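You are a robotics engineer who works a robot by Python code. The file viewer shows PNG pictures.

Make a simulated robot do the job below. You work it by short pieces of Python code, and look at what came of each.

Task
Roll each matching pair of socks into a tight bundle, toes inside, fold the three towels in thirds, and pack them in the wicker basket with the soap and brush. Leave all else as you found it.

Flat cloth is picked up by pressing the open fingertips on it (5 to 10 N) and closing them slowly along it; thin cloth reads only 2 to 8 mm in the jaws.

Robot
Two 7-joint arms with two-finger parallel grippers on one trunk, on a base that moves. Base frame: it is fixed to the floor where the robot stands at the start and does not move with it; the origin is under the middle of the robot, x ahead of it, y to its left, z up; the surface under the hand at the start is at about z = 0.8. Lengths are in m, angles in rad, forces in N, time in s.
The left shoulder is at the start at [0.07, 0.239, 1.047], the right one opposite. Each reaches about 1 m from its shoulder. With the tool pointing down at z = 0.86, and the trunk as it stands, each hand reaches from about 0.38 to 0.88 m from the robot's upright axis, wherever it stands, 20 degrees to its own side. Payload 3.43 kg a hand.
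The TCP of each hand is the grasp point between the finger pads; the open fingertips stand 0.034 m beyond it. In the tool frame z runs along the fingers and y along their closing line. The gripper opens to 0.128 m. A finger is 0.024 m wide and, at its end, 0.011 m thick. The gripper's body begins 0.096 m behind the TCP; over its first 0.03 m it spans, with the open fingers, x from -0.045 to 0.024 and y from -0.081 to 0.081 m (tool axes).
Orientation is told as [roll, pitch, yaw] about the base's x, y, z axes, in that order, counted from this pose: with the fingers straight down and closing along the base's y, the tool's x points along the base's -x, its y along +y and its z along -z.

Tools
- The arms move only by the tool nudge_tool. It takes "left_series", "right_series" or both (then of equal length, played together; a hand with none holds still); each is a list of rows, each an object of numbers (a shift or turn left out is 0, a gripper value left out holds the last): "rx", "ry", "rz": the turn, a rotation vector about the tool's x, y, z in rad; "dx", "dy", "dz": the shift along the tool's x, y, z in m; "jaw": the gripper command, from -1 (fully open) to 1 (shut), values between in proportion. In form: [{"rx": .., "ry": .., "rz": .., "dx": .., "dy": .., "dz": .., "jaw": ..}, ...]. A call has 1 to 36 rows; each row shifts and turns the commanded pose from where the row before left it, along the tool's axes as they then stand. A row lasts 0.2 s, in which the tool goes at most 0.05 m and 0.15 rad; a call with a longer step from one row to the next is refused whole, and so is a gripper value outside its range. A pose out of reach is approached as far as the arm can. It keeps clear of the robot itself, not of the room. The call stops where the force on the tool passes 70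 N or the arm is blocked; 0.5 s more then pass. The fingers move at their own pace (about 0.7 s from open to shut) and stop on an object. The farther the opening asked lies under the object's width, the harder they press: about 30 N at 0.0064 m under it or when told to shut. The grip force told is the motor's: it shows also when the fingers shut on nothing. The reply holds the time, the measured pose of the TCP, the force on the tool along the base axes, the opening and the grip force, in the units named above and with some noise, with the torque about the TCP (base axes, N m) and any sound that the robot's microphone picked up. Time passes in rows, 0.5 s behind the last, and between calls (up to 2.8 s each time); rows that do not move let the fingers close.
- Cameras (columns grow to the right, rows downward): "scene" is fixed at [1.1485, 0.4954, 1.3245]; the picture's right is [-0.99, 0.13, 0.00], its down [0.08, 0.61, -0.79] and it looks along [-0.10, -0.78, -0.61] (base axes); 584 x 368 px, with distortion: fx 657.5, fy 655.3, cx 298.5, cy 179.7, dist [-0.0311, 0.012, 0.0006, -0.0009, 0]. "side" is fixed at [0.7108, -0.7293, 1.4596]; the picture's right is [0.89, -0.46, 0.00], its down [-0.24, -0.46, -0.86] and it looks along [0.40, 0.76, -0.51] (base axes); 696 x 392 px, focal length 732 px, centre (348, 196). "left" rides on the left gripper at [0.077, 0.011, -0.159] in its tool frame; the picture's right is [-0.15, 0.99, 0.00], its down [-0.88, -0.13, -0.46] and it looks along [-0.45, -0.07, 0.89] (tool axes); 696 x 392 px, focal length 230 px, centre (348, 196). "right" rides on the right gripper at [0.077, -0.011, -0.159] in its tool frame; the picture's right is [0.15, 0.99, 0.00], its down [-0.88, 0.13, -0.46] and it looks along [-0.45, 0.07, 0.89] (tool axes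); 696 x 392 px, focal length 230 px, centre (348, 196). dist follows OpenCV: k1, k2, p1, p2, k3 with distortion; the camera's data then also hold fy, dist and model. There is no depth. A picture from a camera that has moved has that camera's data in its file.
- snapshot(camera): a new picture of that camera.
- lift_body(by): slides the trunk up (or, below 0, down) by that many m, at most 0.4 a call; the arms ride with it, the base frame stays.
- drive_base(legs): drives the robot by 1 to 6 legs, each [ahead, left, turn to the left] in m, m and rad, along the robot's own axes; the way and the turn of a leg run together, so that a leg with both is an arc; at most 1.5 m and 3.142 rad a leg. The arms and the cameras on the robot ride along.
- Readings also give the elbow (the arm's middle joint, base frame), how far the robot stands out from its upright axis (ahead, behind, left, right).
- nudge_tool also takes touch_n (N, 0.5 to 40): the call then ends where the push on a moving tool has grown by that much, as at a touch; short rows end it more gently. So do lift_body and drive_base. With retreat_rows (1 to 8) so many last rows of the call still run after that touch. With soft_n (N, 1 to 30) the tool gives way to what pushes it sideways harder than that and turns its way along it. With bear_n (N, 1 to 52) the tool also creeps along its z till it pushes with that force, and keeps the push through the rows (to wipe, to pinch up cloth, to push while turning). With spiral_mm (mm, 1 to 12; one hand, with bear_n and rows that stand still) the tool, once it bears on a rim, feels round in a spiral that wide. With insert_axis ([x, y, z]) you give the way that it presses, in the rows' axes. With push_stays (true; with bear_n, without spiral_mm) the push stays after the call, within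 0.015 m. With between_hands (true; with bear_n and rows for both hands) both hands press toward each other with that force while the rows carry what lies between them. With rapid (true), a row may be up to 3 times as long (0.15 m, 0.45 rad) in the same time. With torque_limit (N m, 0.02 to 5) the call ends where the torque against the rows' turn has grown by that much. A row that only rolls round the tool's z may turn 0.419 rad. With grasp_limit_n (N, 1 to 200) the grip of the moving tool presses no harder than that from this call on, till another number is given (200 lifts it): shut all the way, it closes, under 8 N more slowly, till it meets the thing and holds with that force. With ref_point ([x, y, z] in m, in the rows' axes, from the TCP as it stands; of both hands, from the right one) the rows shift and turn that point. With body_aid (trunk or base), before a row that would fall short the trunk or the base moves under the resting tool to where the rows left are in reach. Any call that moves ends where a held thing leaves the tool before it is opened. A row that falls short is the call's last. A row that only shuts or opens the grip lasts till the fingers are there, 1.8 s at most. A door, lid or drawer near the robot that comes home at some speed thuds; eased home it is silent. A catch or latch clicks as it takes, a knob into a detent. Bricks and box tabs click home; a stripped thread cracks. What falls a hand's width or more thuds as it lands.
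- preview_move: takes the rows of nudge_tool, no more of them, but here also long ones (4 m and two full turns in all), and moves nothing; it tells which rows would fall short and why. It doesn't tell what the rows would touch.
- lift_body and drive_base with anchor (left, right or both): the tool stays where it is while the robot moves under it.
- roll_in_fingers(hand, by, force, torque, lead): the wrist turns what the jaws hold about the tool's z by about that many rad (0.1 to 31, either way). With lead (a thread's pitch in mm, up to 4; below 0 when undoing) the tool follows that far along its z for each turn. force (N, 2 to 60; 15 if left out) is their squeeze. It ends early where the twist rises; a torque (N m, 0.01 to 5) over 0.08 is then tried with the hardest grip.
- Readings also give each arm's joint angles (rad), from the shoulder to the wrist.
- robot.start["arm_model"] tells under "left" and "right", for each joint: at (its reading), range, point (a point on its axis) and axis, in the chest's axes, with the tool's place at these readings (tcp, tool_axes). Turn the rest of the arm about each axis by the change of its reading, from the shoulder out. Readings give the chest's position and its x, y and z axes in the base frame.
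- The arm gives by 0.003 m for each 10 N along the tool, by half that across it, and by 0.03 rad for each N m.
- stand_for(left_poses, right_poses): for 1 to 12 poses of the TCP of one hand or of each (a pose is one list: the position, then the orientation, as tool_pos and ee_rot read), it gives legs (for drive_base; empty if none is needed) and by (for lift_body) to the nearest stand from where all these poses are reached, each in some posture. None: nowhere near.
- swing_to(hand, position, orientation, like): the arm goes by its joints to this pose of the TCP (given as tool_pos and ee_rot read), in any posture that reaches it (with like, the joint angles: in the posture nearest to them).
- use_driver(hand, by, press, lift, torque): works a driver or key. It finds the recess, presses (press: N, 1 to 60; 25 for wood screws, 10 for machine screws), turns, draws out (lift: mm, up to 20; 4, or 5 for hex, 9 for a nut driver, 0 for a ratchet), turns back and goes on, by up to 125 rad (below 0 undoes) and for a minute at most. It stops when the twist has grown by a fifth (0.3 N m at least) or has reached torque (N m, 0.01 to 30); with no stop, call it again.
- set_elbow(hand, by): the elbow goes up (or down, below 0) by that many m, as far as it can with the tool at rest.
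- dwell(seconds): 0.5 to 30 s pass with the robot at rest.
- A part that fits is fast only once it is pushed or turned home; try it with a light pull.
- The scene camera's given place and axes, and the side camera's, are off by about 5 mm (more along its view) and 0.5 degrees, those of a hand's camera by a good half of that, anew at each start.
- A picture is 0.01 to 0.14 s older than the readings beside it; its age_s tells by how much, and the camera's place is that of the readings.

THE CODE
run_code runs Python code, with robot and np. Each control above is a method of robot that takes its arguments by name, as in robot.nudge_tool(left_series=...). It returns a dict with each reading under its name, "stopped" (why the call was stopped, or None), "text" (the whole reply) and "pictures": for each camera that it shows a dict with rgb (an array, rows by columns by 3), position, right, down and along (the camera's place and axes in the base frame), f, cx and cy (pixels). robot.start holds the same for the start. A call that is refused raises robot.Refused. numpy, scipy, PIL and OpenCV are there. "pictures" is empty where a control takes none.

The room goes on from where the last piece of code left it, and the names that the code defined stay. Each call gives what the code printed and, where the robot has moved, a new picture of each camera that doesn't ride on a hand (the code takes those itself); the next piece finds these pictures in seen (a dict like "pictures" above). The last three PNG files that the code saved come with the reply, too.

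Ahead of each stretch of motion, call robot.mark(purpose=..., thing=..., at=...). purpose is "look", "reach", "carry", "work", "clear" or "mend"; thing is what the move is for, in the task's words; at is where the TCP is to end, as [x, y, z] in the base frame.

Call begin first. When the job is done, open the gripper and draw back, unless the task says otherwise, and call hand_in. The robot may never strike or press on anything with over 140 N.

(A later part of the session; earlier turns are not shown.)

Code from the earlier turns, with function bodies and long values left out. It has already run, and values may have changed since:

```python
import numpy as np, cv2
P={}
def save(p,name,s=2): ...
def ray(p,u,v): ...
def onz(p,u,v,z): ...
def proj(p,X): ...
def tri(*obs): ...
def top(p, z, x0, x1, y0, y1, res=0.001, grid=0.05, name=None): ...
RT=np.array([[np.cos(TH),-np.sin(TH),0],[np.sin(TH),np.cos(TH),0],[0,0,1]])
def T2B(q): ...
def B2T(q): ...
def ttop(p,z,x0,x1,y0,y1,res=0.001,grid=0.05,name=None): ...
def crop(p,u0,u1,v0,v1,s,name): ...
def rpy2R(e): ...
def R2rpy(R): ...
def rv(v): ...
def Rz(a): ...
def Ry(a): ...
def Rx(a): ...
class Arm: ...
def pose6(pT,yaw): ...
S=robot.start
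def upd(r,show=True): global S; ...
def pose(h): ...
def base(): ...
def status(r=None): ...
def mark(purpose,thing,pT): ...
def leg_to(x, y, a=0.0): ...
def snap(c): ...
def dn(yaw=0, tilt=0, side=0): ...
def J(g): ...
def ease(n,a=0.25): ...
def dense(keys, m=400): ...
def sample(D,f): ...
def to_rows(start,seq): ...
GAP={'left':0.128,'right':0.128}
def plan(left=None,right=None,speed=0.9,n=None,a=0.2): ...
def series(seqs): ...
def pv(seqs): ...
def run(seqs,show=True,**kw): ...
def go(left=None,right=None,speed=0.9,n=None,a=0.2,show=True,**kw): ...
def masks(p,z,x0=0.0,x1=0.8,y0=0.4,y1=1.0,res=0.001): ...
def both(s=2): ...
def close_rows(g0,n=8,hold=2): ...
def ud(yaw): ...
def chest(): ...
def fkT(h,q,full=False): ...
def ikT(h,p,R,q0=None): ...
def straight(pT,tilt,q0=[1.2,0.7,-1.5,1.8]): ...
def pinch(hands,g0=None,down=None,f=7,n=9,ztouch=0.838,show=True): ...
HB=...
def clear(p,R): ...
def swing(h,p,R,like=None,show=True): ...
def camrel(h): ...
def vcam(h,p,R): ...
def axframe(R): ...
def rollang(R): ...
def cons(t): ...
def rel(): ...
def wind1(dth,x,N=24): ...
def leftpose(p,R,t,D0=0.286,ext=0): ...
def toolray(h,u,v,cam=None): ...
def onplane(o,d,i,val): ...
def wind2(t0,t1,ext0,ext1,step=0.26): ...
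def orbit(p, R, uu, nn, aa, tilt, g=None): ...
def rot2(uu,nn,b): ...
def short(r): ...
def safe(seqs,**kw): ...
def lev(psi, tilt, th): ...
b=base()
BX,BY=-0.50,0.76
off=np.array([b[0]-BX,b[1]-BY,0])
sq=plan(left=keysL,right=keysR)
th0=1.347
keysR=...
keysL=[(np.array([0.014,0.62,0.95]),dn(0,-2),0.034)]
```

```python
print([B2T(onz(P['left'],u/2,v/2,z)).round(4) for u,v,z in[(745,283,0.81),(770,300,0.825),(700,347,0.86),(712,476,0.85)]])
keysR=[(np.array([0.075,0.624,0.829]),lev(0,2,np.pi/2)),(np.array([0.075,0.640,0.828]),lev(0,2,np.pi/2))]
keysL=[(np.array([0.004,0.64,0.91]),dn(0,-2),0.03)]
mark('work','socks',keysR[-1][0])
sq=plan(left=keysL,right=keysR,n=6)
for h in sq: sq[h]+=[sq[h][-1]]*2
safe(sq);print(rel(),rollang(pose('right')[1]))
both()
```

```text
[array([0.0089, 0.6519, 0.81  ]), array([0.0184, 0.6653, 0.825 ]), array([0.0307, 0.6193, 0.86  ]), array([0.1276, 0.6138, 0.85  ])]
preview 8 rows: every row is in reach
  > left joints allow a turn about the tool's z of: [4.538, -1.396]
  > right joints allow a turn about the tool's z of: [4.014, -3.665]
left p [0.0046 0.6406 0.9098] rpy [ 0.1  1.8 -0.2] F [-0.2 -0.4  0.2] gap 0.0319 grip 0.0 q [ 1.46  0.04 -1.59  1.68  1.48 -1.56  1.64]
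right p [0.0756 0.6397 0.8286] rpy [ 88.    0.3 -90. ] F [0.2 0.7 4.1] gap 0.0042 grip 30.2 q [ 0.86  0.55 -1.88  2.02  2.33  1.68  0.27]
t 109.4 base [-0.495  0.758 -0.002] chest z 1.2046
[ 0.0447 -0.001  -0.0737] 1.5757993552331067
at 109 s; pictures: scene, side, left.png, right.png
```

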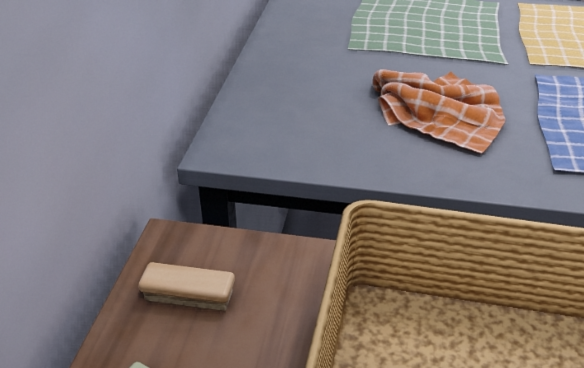

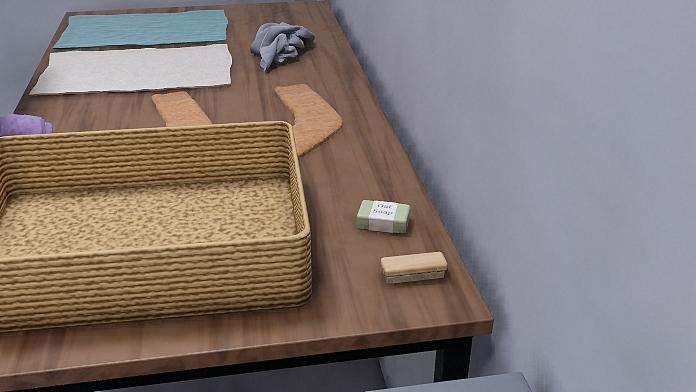

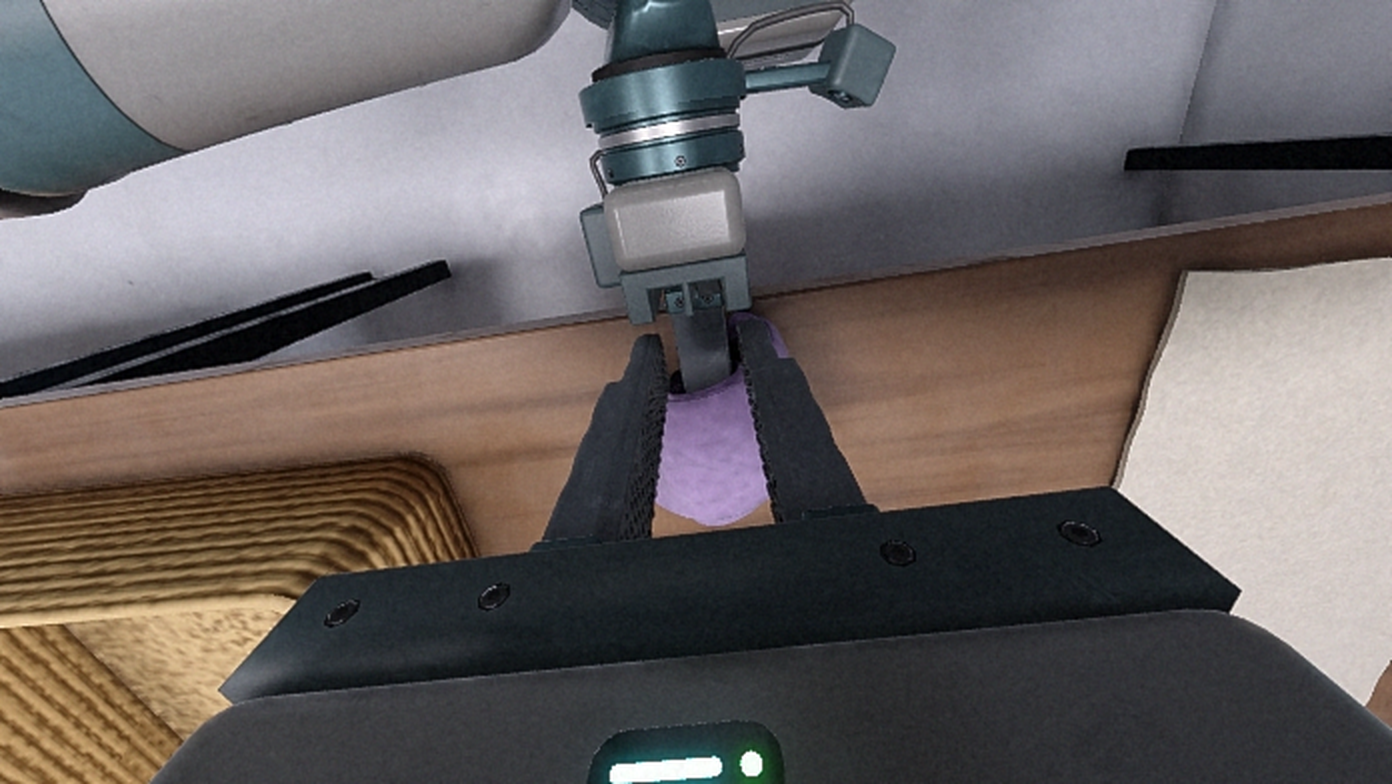

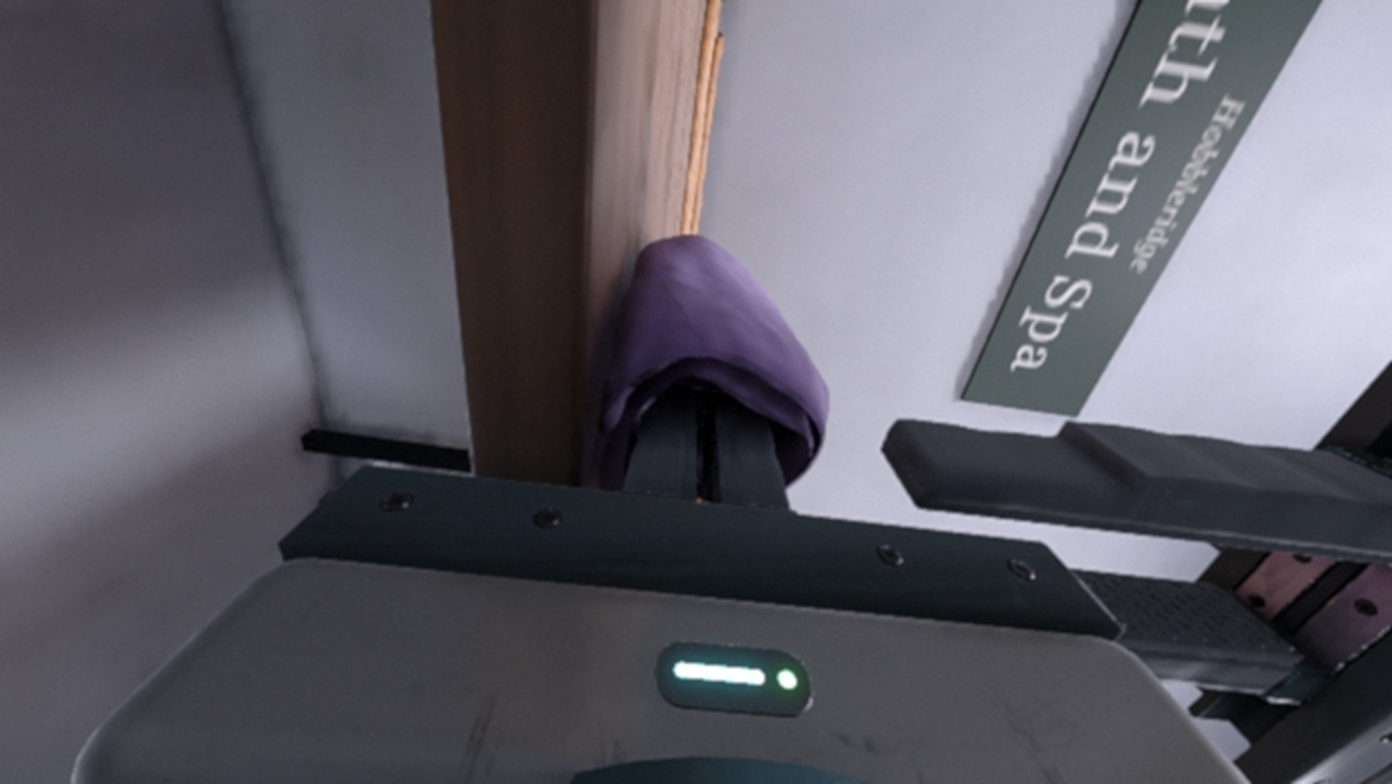

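```python
pr,Rr=pose('right');pl,Rl=pose('left')
mark('work','socks',[0.003,pr[1],0.85])
safe(plan(left=[(np.array([0.003,pr[1],0.849]),dn(0,-2),0.029)],right=[(np.array([0.075,pr[1],0.833]),lev(0,2,np.pi/2))],speed=0.3),touch_n=6)
upd(robot.nudge_tool(right_series=[dict(jaw=J(0.009))]));GAP['right']=0.009
both()
```

```text
preview 6 rows: every row is in reach
  > left joints allow a turn about the tool's z of: [4.538, -1.396]
  > right joints allow a turn about the tool's z of: [4.014, -3.665]
left p [0.0028 0.6393 0.849 ] rpy [-0.2  2.   0.2] F [-0.1 -0.4  0.3] gap 0.0288 grip 0.0 q [ 1.38  0.03 -1.66  1.64  1.4  -1.48  1.63]
right p [0.0744 0.6395 0.8321] rpy [ 87.9  -0.2 -89.9] F [0.7 1.7 2.2] gap 0.0042 grip 30.1 q [ 0.87  0.55 -1.88  2.04  2.33  1.69  0.25]
t 112.3 base [-0.495  0.758 -0.002] chest z 1.2043
  > right joints allow a turn about the tool's z of: [4.014, -3.665]
left p [0.0027 0.6392 0.8489] rpy [-0.3  1.9  0.2] F [-0.1 -0.   0.5] gap 0.0288 grip 0.1 q [ 1.38  0.03 -1.66  1.64  1.4  -1.48  1.63]
right p [0.0743 0.6394 0.8331] rpy [ 87.8  -0.2 -89.9] F [0.5 2.1 1.6] gap 0.0081 grip 0.1 q [ 0.87  0.55 -1.88  2.04  2.34  1.69  0.25]
t 113.0 base [-0.495  0.758 -0.002] chest z 1.2043
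at 113 s; pictures: scene, side, left.png, right.png
```

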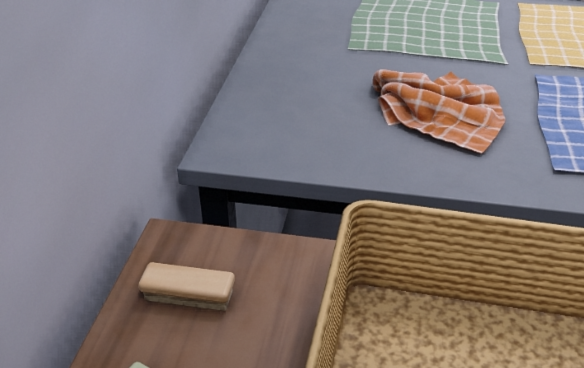

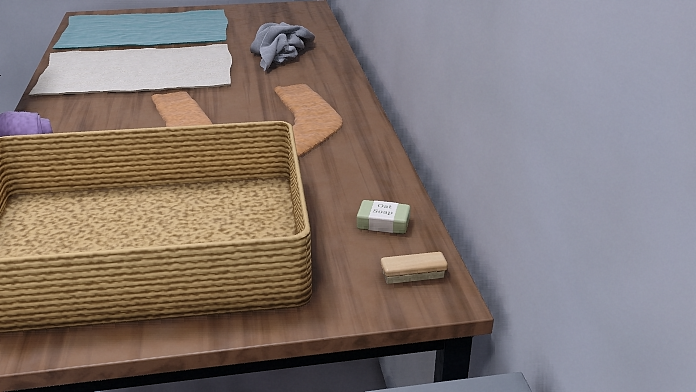

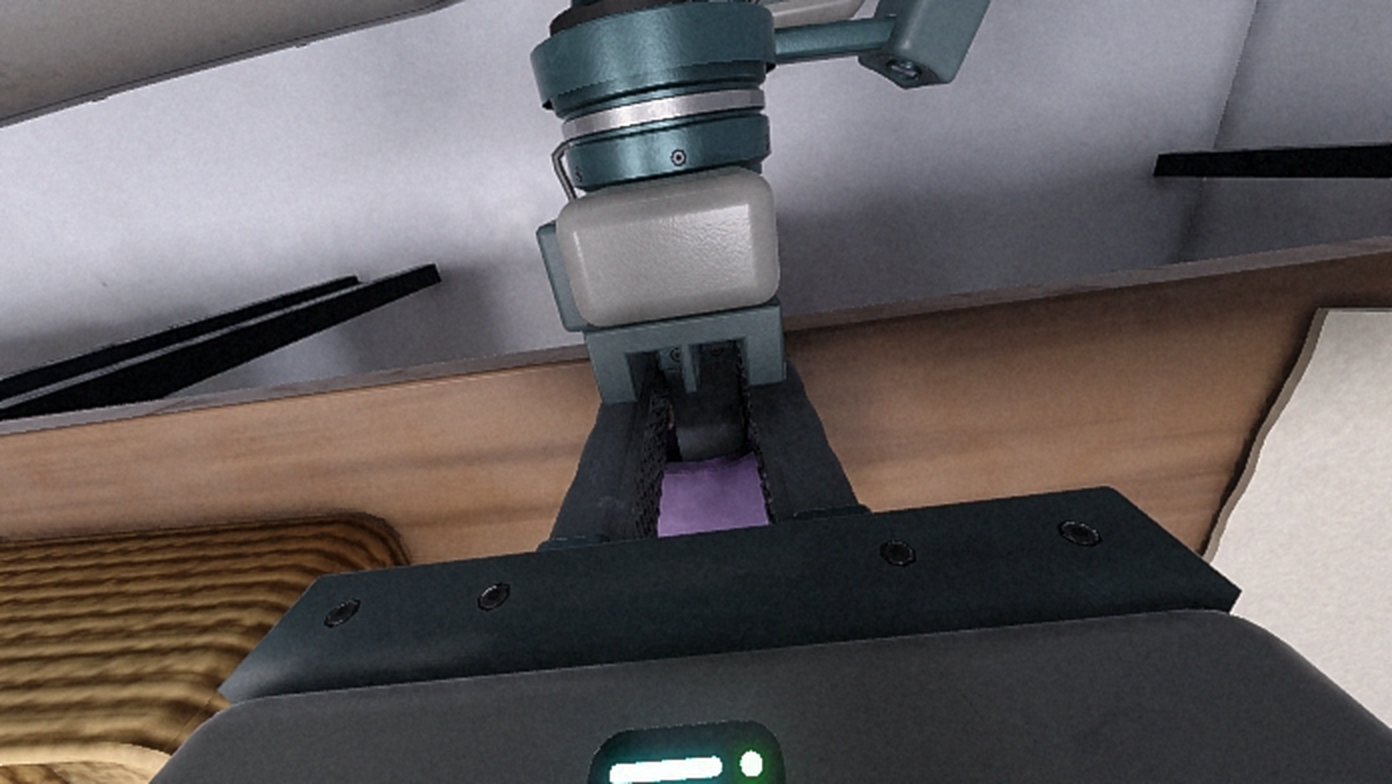

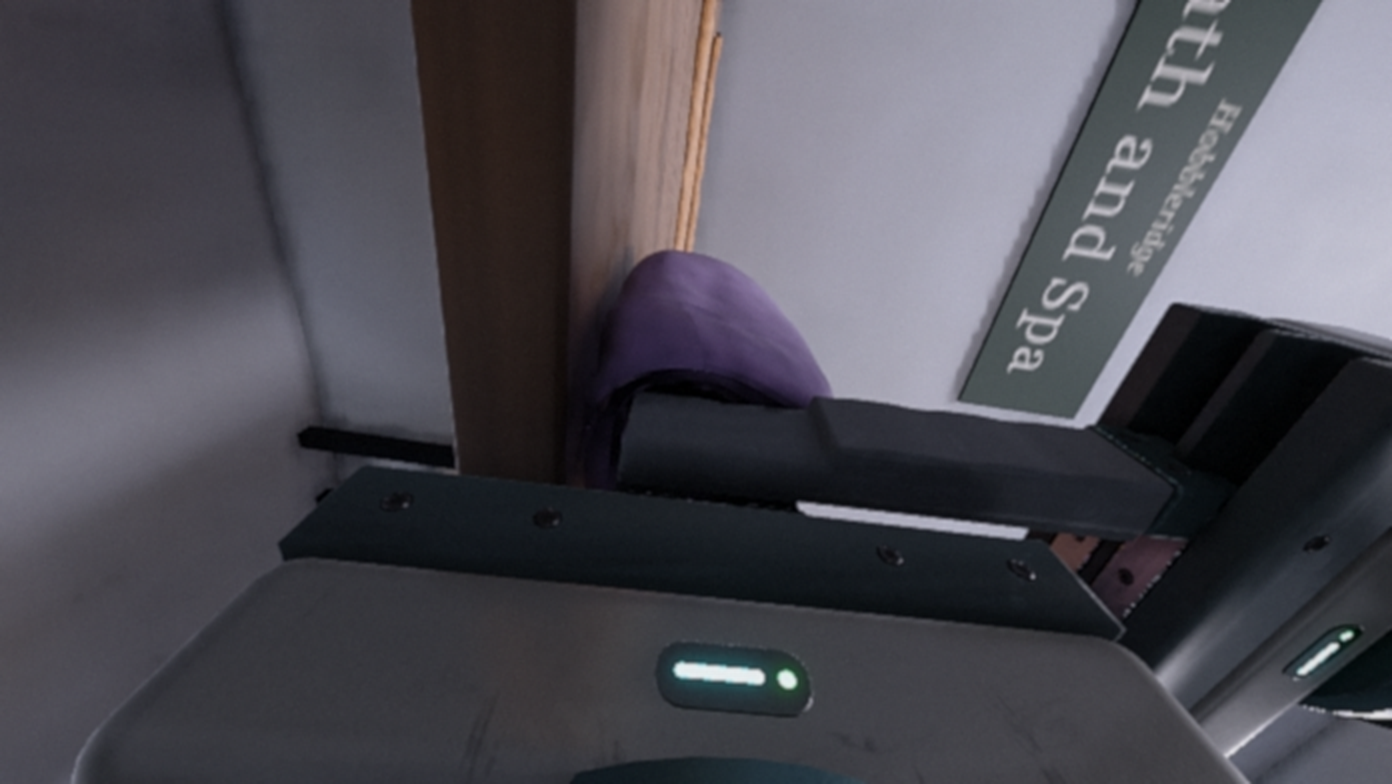

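```python
pr,Rr=pose('right');pl,Rl=pose('left')
mark('work','socks',pr-0.045*Rr[:,2])
sq=plan(left=[(pl+0.015*Rr[:,2],Rl)],right=[(pr-0.045*Rr[:,2],Rr)],n=9)
for h in sq: sq[h]+=[sq[h][-1]]*2
safe(sq)
both()
```

```text
preview 11 rows: every row is in reach
  > left joints allow a turn about the tool's z of: [4.538, -1.396]
  > right joints allow a turn about the tool's z of: [4.014, -3.316]
left p [0.0174 0.6399 0.8488] rpy [-0.3  2.   0.2] F [-1.2  0.2  0.1] gap 0.0288 grip 0.2 q [ 1.38  0.03 -1.66  1.6   1.41 -1.48  1.59]
right p [0.0304 0.6399 0.8345] rpy [ 87.8  -0.1 -89.9] F [2.2 2.  1.3] gap 0.0084 grip 0.3 q [ 0.77  0.57 -1.85  2.12  2.24  1.73  0.17]
t 115.3 base [-0.495  0.758 -0.002] chest z 1.2042
at 116 s; pictures: scene, side, left.png, right.png
```

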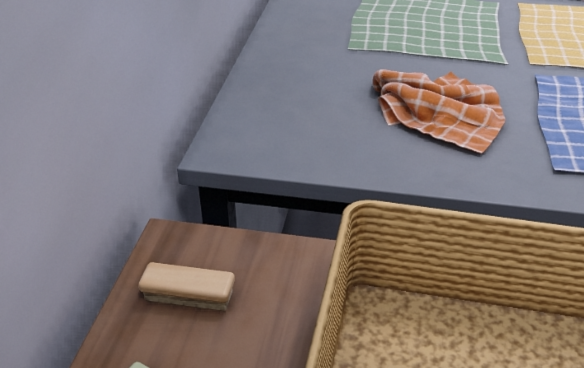

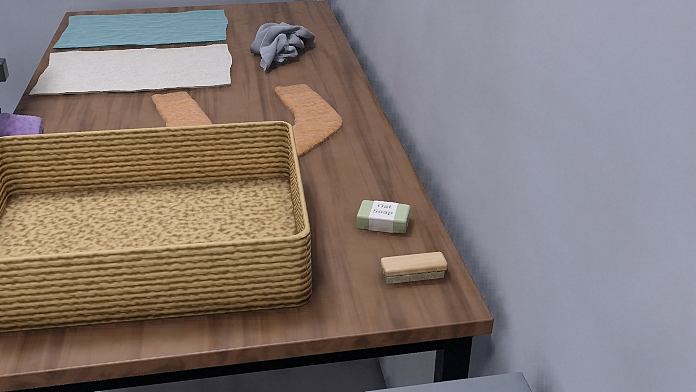

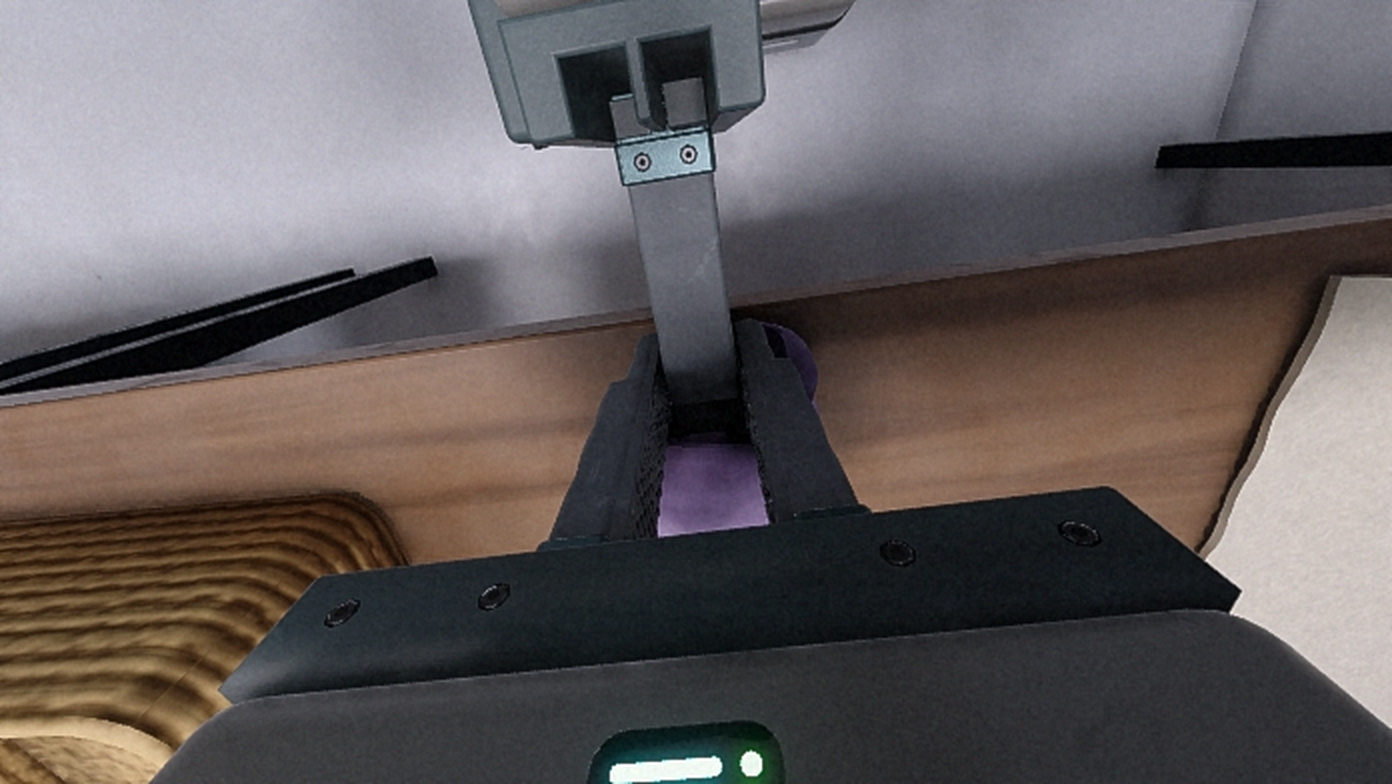

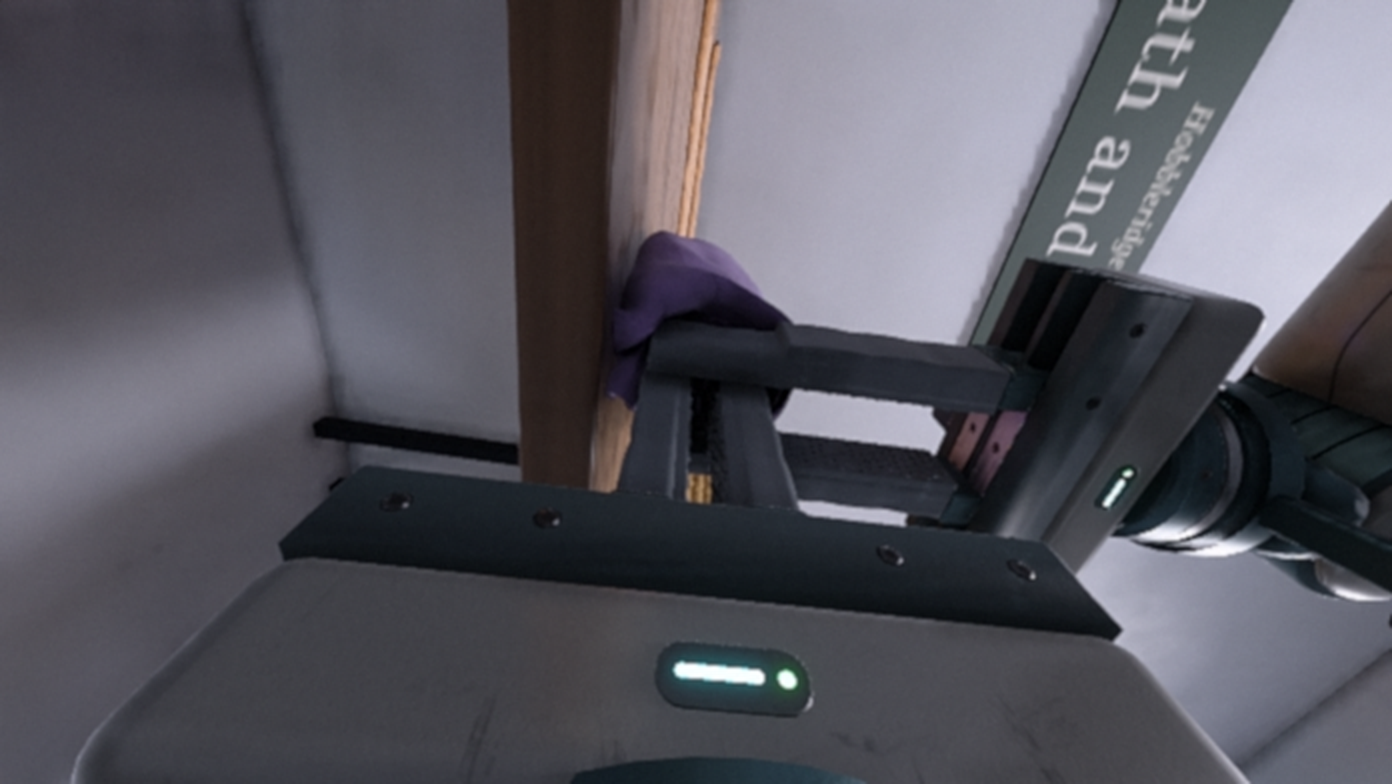

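```python
pr,Rr=pose('right');pl,Rl=pose('left')
mark('clear','socks',pr-0.075*Rr[:,2])
sq=plan(left=[(pl+0.003*Rr[:,2],Rl)],right=[(pr-0.068*Rr[:,2],Rr)],n=9)
s2=[(pl+np.array(d),Rl,None) for d in([-0.004,0,0.002],[-0.009,0,0.012],[-0.009,0,0.035],[-0.004,0,0.07],[0.005,0,0.10],[0.01,0,0.115])]
sq['left']+=s2;sq['right']+=[sq['right'][-1]]*len(s2)
safe(sq)
both()
```

```text
preview 15 rows: every row is in reach
  > left joints allow a turn about the tool's z of: [4.538, -1.396]
  > right joints allow a turn about the tool's z of: [3.142, -3.142]
left p [0.0272 0.6391 0.9636] rpy [-0.3  1.9  0.2] F [-0.1 -0.6 -0.6] gap 0.0288 grip 0.1 q [ 1.54  0.03 -1.54  1.61  1.57 -1.6   1.59]
right p [-0.0378  0.6398  0.8364] rpy [ 87.9  -0.2 -89.9] F [0.6 1.8 1.9] gap 0.0084 grip 0.0 q [ 0.53  0.59 -1.73  2.22  2.04  1.71  0.01]
t 119.7 base [-0.495  0.758 -0.002] chest z 1.203
at 120 s; pictures: scene, side, left.png, right.png
```

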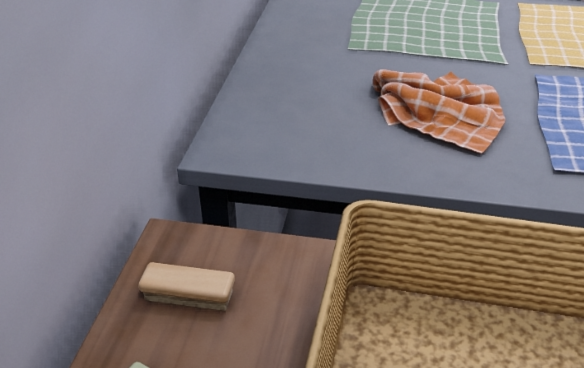

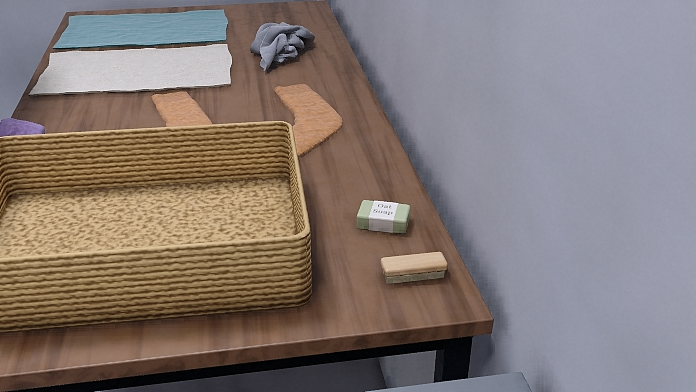

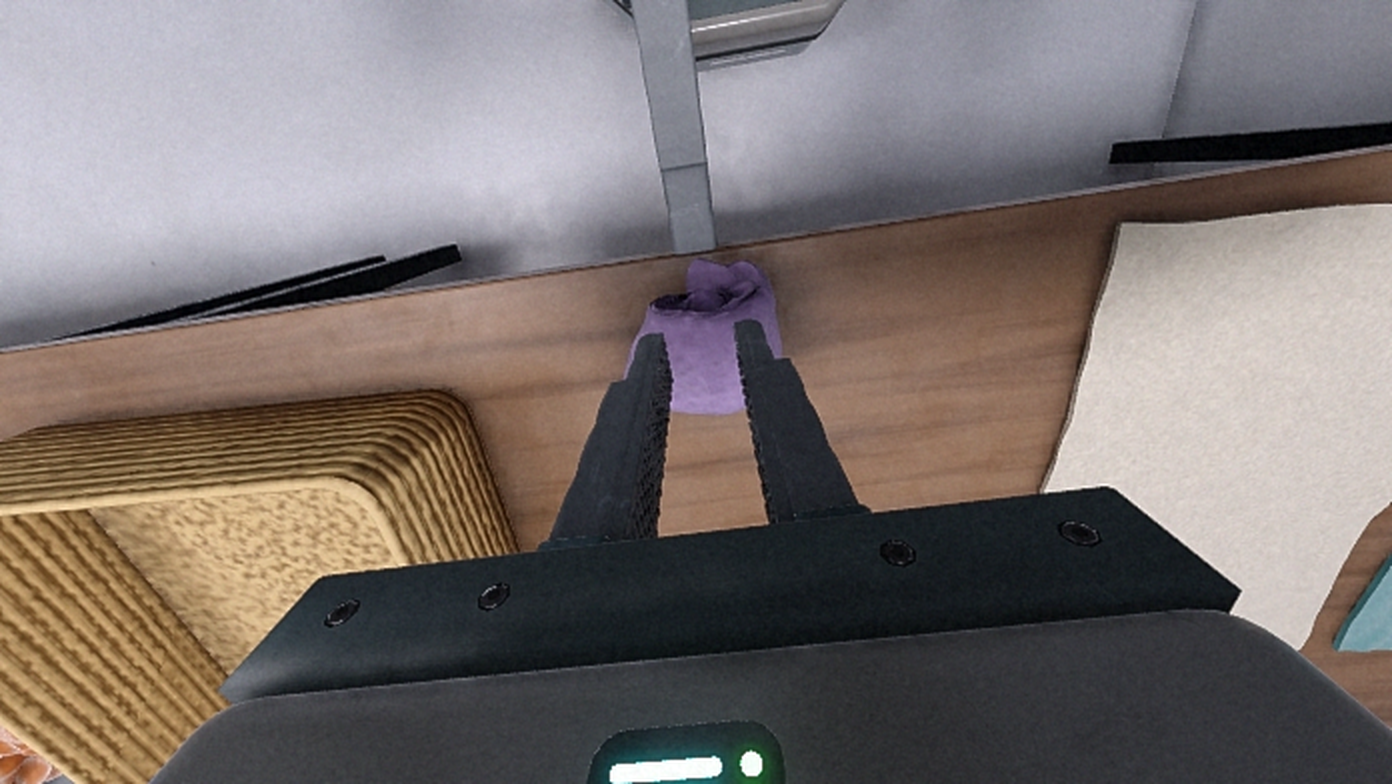

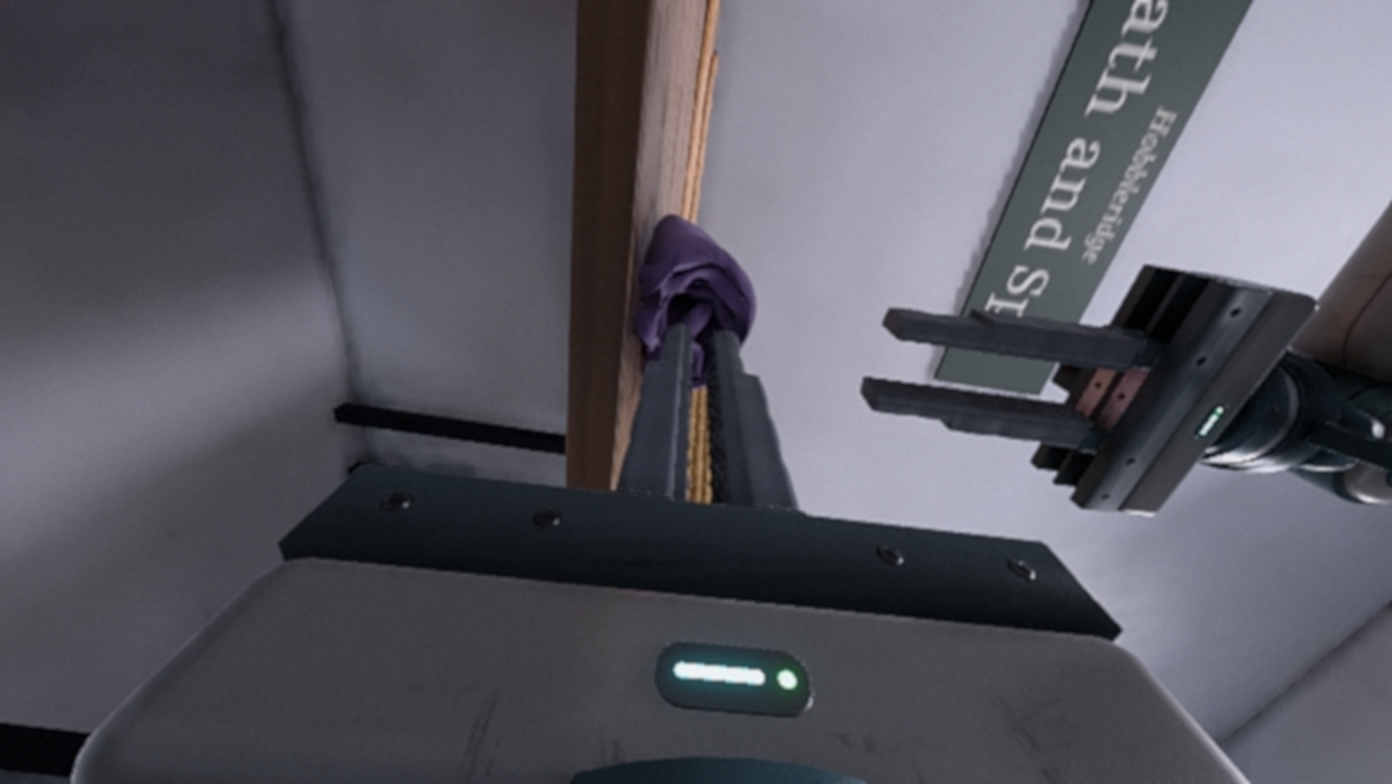

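```python
crop(P['left'],290,420,110,220,8,'c.png');crop(P['right'],300,400,95,205,8,'c2.png')
for uv,z in[((623,378),0.82),((784,350),0.82),((700,260),0.803),((705,414),0.835),((690,312),0.85)]:
    print(uv,B2T(onz(P['left'],uv[0]/2,uv[1]/2,z)).round(3))
o,d=ray(P['right'],756/2,305/2);o=B2T(o);d=RT.T@d;print(onplane(o,d,0,0.032))
```

```text
(623, 378) [0.079 0.577 0.82 ]
(784, 350) [0.074 0.694 0.82 ]
(700, 260) [0.008 0.644 0.803]
(705, 414) [0.109 0.633 0.835]
(690, 312) [0.03  0.634 0.85 ]
[0.032  0.6558 0.8621]
at 120 s; pictures: c.png, c2.png
```

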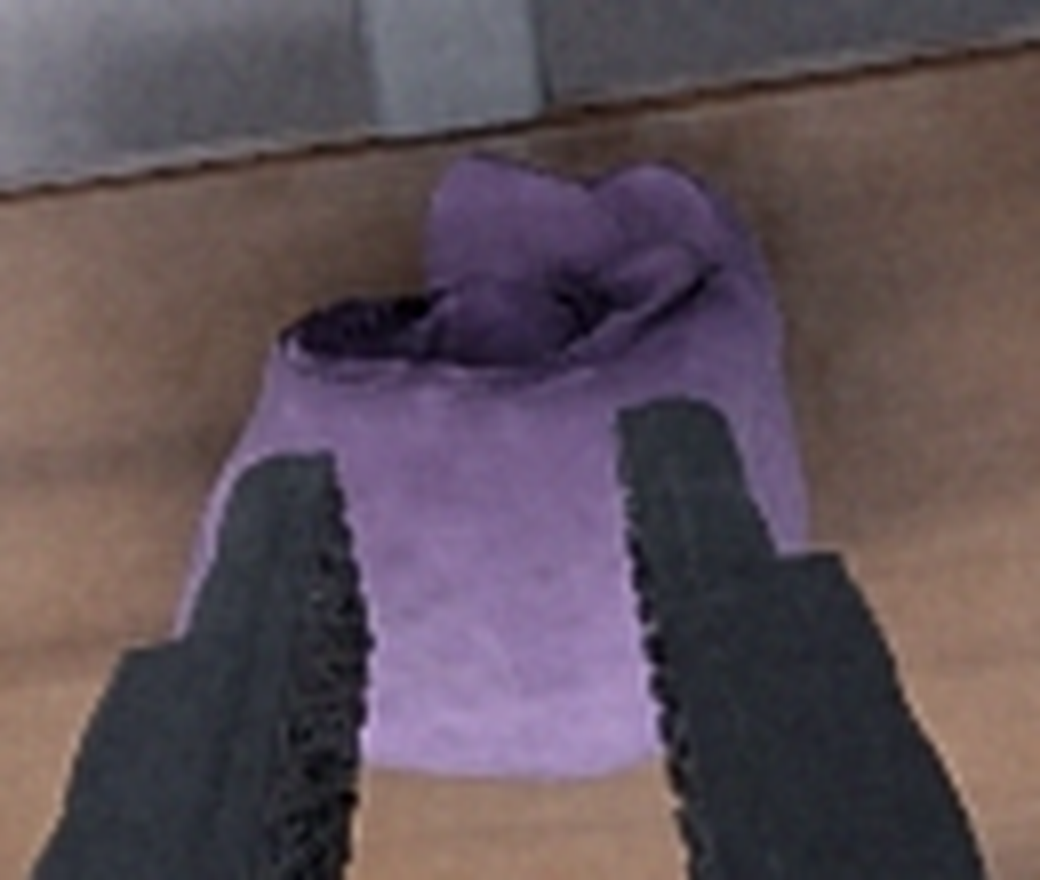

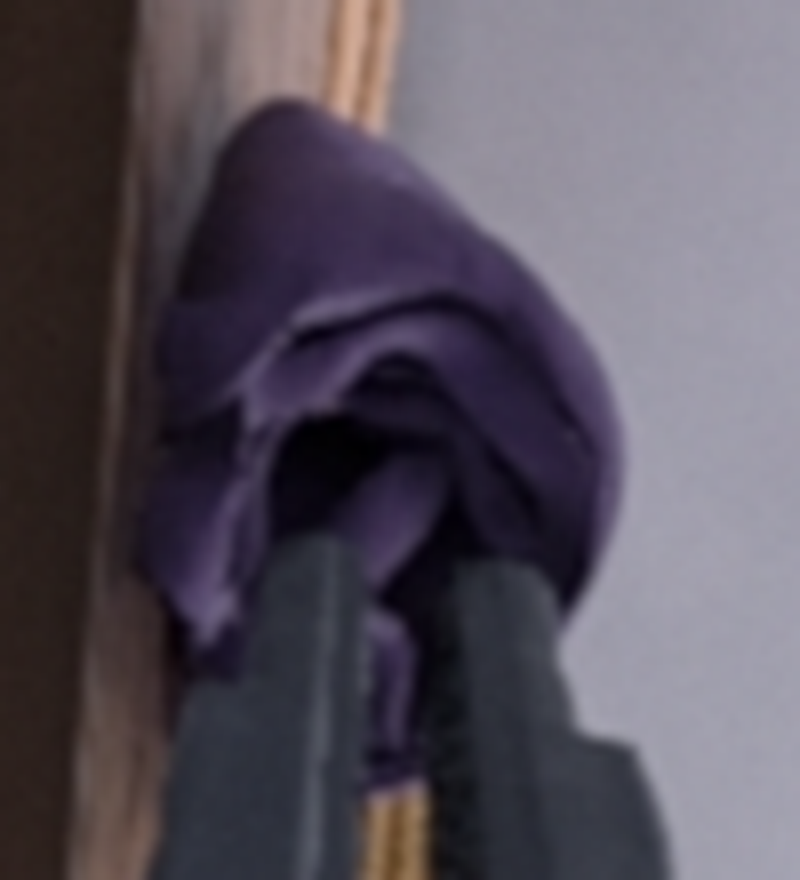

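```python
b=base();BX,BY=-0.17,0.68
off=np.array([b[0]-BX,b[1]-BY,0])
Lg=np.array([0.623,0.829,0.855]);Rg=np.array([0.548,0.527,0.855])
keysL=[(np.array([0.05,0.72,1.04]),dn(5),0.035),(np.array([0.15,0.92,1.08]),dn(13),0.036)]
keysR=[(np.array([-0.04,0.63,0.90]),lev(0,8,np.pi/2-0.1),0.015),(np.array([0.05,0.60,1.03]),lev(25,25,np.pi/2-0.9),0.036)]
sq=plan(left=keysL,right=keysR);pv(sq)
q=S['right_joint angles']
for s in sq['right']:q,e=ikT('right',s[0],s[1],q)
print(q.round(2),e,min(np.linalg.norm(a[0]-b_[0]) for a,b_ in zip(sq['left'],sq['right'])))
q1,e=ikT('right',Rg+[-0.03,0,0.17]+off,dn(-38),[1.6,0.5,-1.8,1.5,-1.5,1.3,-1.47]);print(q1.round(2),e)
for f in np.linspace(0,1,9):
    p,R=fkT('right',q+f*(q1-q));print(round(f,2),(p-off).round(3),R[:,2].round(2),round(clear(p-off,R),3))
print(ikT('left',Lg+off,dn(13)),ikT('left',Lg+off-[0,0,0.02],dn(13,8)))
```

```text
preview 12 rows: right hand would fall short: row 4, 5, 6, 7, 8, 9, 10 (row 4: joint 4 at its end (1 is at the shoulder); short by 0.016 m and 0.07 rad; the last pose is in reach with the trunk moved by 0.1 m; with body_aid the robot looks for a place from which the rows are in reach)
[ 1.97  0.82 -2.54  2.48  2.83  1.03 -0.36] 0.03942487644165439 0.13673634053827247
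[ 1.77  0.46 -1.76  1.4  -1.38  1.51 -1.56] 1.4194201439096296e-06
0.0 [0.391 0.517 1.012] [ 0.82  0.45 -0.35] 0.042
0.12 [0.427 0.576 1.133] [0.76 0.63 0.15] 0.074
0.25 [0.392 0.624 1.23 ] [0.41 0.76 0.51] 0.124
0.38 [0.319 0.651 1.268] [-0.09  0.8   0.59] 0.142
0.5 [0.256 0.658 1.24 ] [-0.54  0.75  0.38] 0.17
0.62 [0.24  0.646 1.165] [-0.78  0.63 -0.04] 0.223
0.75 [0.288 0.62  1.082] [-0.72  0.46 -0.52] 0.224
0.88 [0.391 0.581 1.027] [-0.42  0.25 -0.87] 0.182
1.0 [0.518 0.527 1.025] [ 0.  0. -1.] 0.191
(array([ 1.41636872,  0.19818623, -1.5720985 ,  0.72531364,  1.49496772,
       -1.43674672,  0.76115747]), np.float64(9.759045035010723e-05)) (array([ 1.39214863,  0.2762033 , -1.60627531,  0.94066268,  1.36853927,
       -1.31678795,  0.92766706]), np.float64(2.8894755153941653e-06))
at 120 s; pictures: scene, side
```

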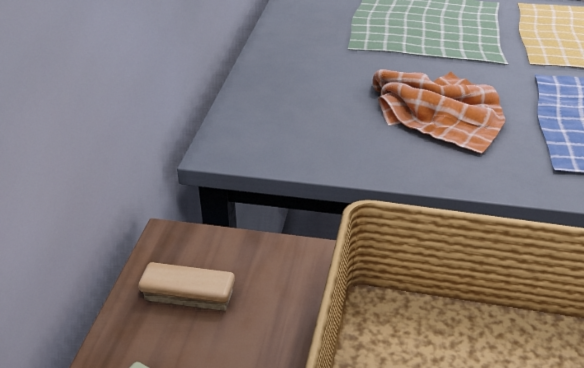

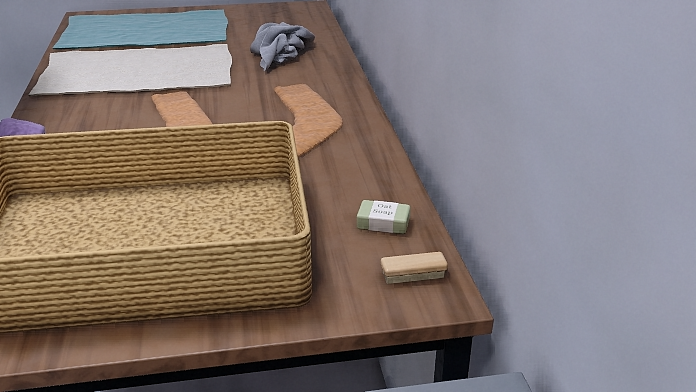

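```python
keysL=[(np.array([0.07,0.72,1.02]),dn(5),0.035),(np.array([0.22,0.90,1.02]),dn(13),0.036)]
keysR=[(np.array([-0.03,0.635,0.875]),lev(0,8,np.pi/2),0.012),(np.array([0.03,0.62,0.94]),lev(0,28,np.pi/2),0.02),(np.array([0.17,0.60,1.01]),dn(-50,10),0.036)]
sq=plan(left=keysL,right=keysR);r=pv(sq)
print(min(np.linalg.norm(a[0]-b_[0]) for a,b_ in zip(sq['left'],sq['right'])))
for a,b_ in zip(sq['left'],sq['right']):
    X=HB@b_[1].T+b_[0];on=X[:,0]>-0.01
    print(a[0].round(2),b_[0].round(2),np.round(X[on,2].min(),3) if on.any() else None)
```

```text
preview 16 rows: right hand would fall short: row 5, 6, 7, 8, 9, 10, 11, 12, 13, 14 (row 5: joint 4 at its end (1 is at the shoulder); short by 0.029 m and 0.122 rad; another posture of the arm reaches the last pose; with body_aid the robot looks for a place from which the rows are in reach)
0.11394866605493491
[0.03 0.64 0.97] [-0.04  0.64  0.84] 0.766
[0.03 0.65 0.97] [-0.03  0.64  0.86] 0.785
[0.04 0.67 0.99] [-0.02  0.63  0.89] 0.811
[0.05 0.68 1.  ] [0.   0.63 0.92] 0.836
[0.06 0.7  1.02] [0.03 0.62 0.94] 0.856
[0.07 0.73 1.02] [0.05 0.62 0.95] 0.869
[0.09 0.75 1.02] [0.06 0.61 0.96] 0.882
[0.11 0.77 1.02] [0.08 0.61 0.97] 0.896
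[0.12 0.79 1.02] [0.1  0.61 0.98] 0.91
[0.14 0.81 1.02] [0.11 0.61 0.99] 0.923
[0.16 0.83 1.02] [0.13 0.6  1.  ] 0.936
[0.17 0.85 1.02] [0.14 0.6  1.  ] 0.949
[0.19 0.87 1.02] [0.16 0.6  1.01] 0.96
[0.21 0.89 1.02] [0.16 0.6  1.01] 0.969
[0.22 0.9  1.02] [0.17 0.6  1.01] 0.973
[0.22 0.9  1.02] [0.17 0.6  1.01] 0.974
at 120 s; pictures: scene, side
```

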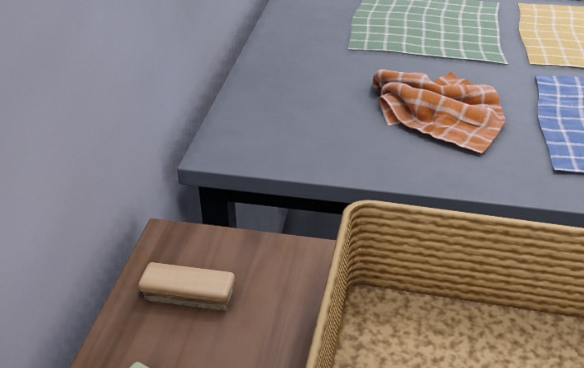

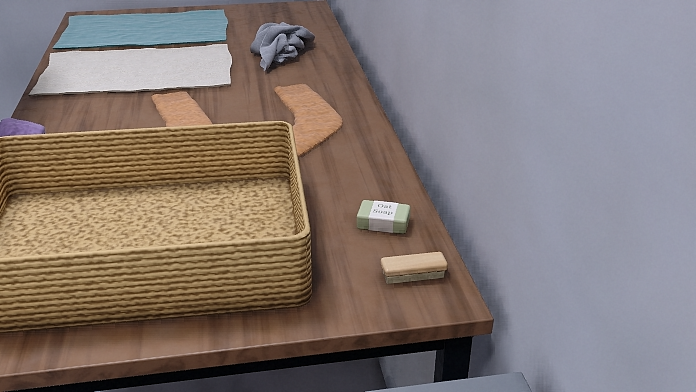

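```python
keysL=[(np.array([0.09,0.76,1.02]),dn(5),0.035),(np.array([0.16,0.87,1.03]),dn(10),0.035),(np.array([0.26,0.91,1.02]),dn(13),0.036)]
keysR=[(np.array([-0.025,0.645,0.89]),lev(0,1,np.pi/2),0.012),(np.array([0.04,0.64,0.95]),lev(0,2,np.pi/2),0.02),(np.array([0.14,0.63,0.98]),lev(0,25,np.pi/2),0.03),(np.array([0.20,0.61,1.0]),dn(-42,0),0.036)]
sq=plan(left=keysL,right=keysR);r=pv(sq)
print([ (round(np.linalg.norm(a[0]-b_[0]),2)) for a,b_ in zip(sq['left'],sq['right'])])
if not short(r):
    mark('reach','socks',[0.548,0.527,0.86])
    run(sq)
    upd(robot.drive_base(legs=[leg_to(BX,BY,0)]))
    both()
    ttop(P['left'],0.803,0.15,0.75,0.4,1.0,res=0.0006,grid=0.05,name='left.png');ttop(P['right'],0.803,0.15,0.75,0.4,1.0,res=0.0006,grid=0.05,name='right.png')
```

```text
preview 21 rows: right hand would fall short: row 9, 10, 11, 12, 13, 14, 15, 16, 17, 18, 19 (row 9: the arm would meet the robot's body; short by 0.011 m and 0.087 rad; another posture of the arm reaches the last pose; with body_aid the robot looks for a place from which the rows are in reach)
[np.float64(0.14), np.float64(0.13), np.float64(0.11), np.float64(0.09), np.float64(0.08), np.float64(0.09), np.float64(0.11), np.float64(0.13), np.float64(0.16), np.float64(0.18), np.float64(0.2), np.float64(0.22), np.float64(0.24), np.float64(0.25), np.float64(0.27), np.float64(0.28), np.float64(0.29), np.float64(0.3), np.float64(0.3), np.float64(0.31), np.float64(0.31)]
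at 120 s; pictures: scene, side
```

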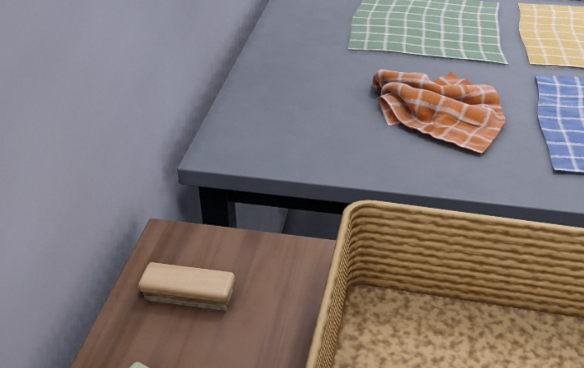

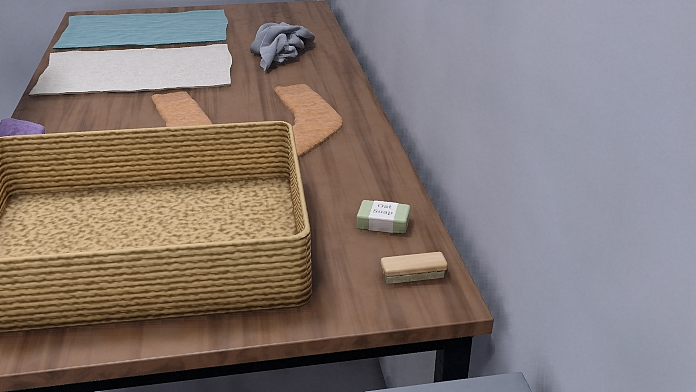

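```python
keysL=[(np.array([0.09,0.76,1.02]),dn(5),0.035),(np.array([0.26,0.91,1.02]),dn(13),0.036)]
for keysR in([(np.array([-0.03,0.64,0.88]),lev(0,1,np.pi/2),0.012),(np.array([0.0,0.63,0.93]),lev(0,0,np.pi/2),0.02),(np.array([0.09,0.61,0.985]),lev(0,0,np.pi/2),0.03)],):
    sq=plan(left=keysL,right=keysR);r=pv(sq)
    print([float(round(np.linalg.norm(a[0]-b_[0]),2)) for a,b_ in zip(sq['left'],sq['right'])])
    q=S['right_joint angles']
    for s in sq['right']:q,e=ikT('right',s[0],s[1],q)
    print(q.round(2),e)
q1,e=ikT('right',np.array([0.20,0.61,1.0]),dn(-40),[1.6,0.5,-1.8,1.5,1.65,-1.3,1.6]);print(q1.round(2),e)
for f in np.linspace(0,1,9):
    p,R,ps,_=fkT('right',q+f*(q1-q),True);print(round(f,2),(p).round(3),R[:,2].round(2),round(clear(p,R),3),ps[3].round(2),ps[5].round(2))
```

```text
preview 11 rows: every row is in reach
[0.14, 0.15, 0.16, 0.18, 0.2, 0.23, 0.26, 0.29, 0.32, 0.34, 0.35]
[ 0.85  0.68 -1.49  2.34  2.47  1.6  -0.1 ] 6.102590743537326e-05
[ 1.74  0.44 -1.77  1.37  1.74 -1.47  1.61] 9.385037564398713e-07
0.0 [0.09  0.61  0.985] [ 1. -0. -0.] 0.103 [-0.16  0.27  0.97] [-0.15  0.61  0.99]
0.12 [0.122 0.696 1.029] [0.93 0.32 0.17] 0.119 [-0.13  0.28  1.  ] [-0.1   0.62  0.99]
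0.25 [0.128 0.773 1.054] [0.75 0.62 0.23] 0.135 [-0.11  0.29  1.03] [-0.05  0.63  1.  ]
0.38 [0.121 0.831 1.05 ] [0.51 0.85 0.14] 0.148 [-0.08  0.31  1.06] [0.   0.63 1.02]
0.5 [0.117 0.857 1.023] [ 0.29  0.95 -0.09] 0.145 [-0.06  0.32  1.1 ] [0.05 0.63 1.04]
0.62 [0.125 0.845 0.985] [ 0.13  0.91 -0.4 ] 0.102 [-0.05  0.33  1.14] [0.09 0.63 1.08]
0.75 [0.148 0.793 0.956] [ 0.05  0.71 -0.7 ] 0.079 [-0.04  0.34  1.18] [0.14 0.63 1.12]
0.88 [0.178 0.71  0.957] [ 0.03  0.38 -0.92] 0.098 [-0.03  0.35  1.22] [0.17 0.62 1.18]
1.0 [0.2  0.61 1.  ] [ 0.  0. -1.] 0.166 [-0.03  0.36  1.26] [0.2  0.61 1.24]
at 120 s; pictures: scene, side
```

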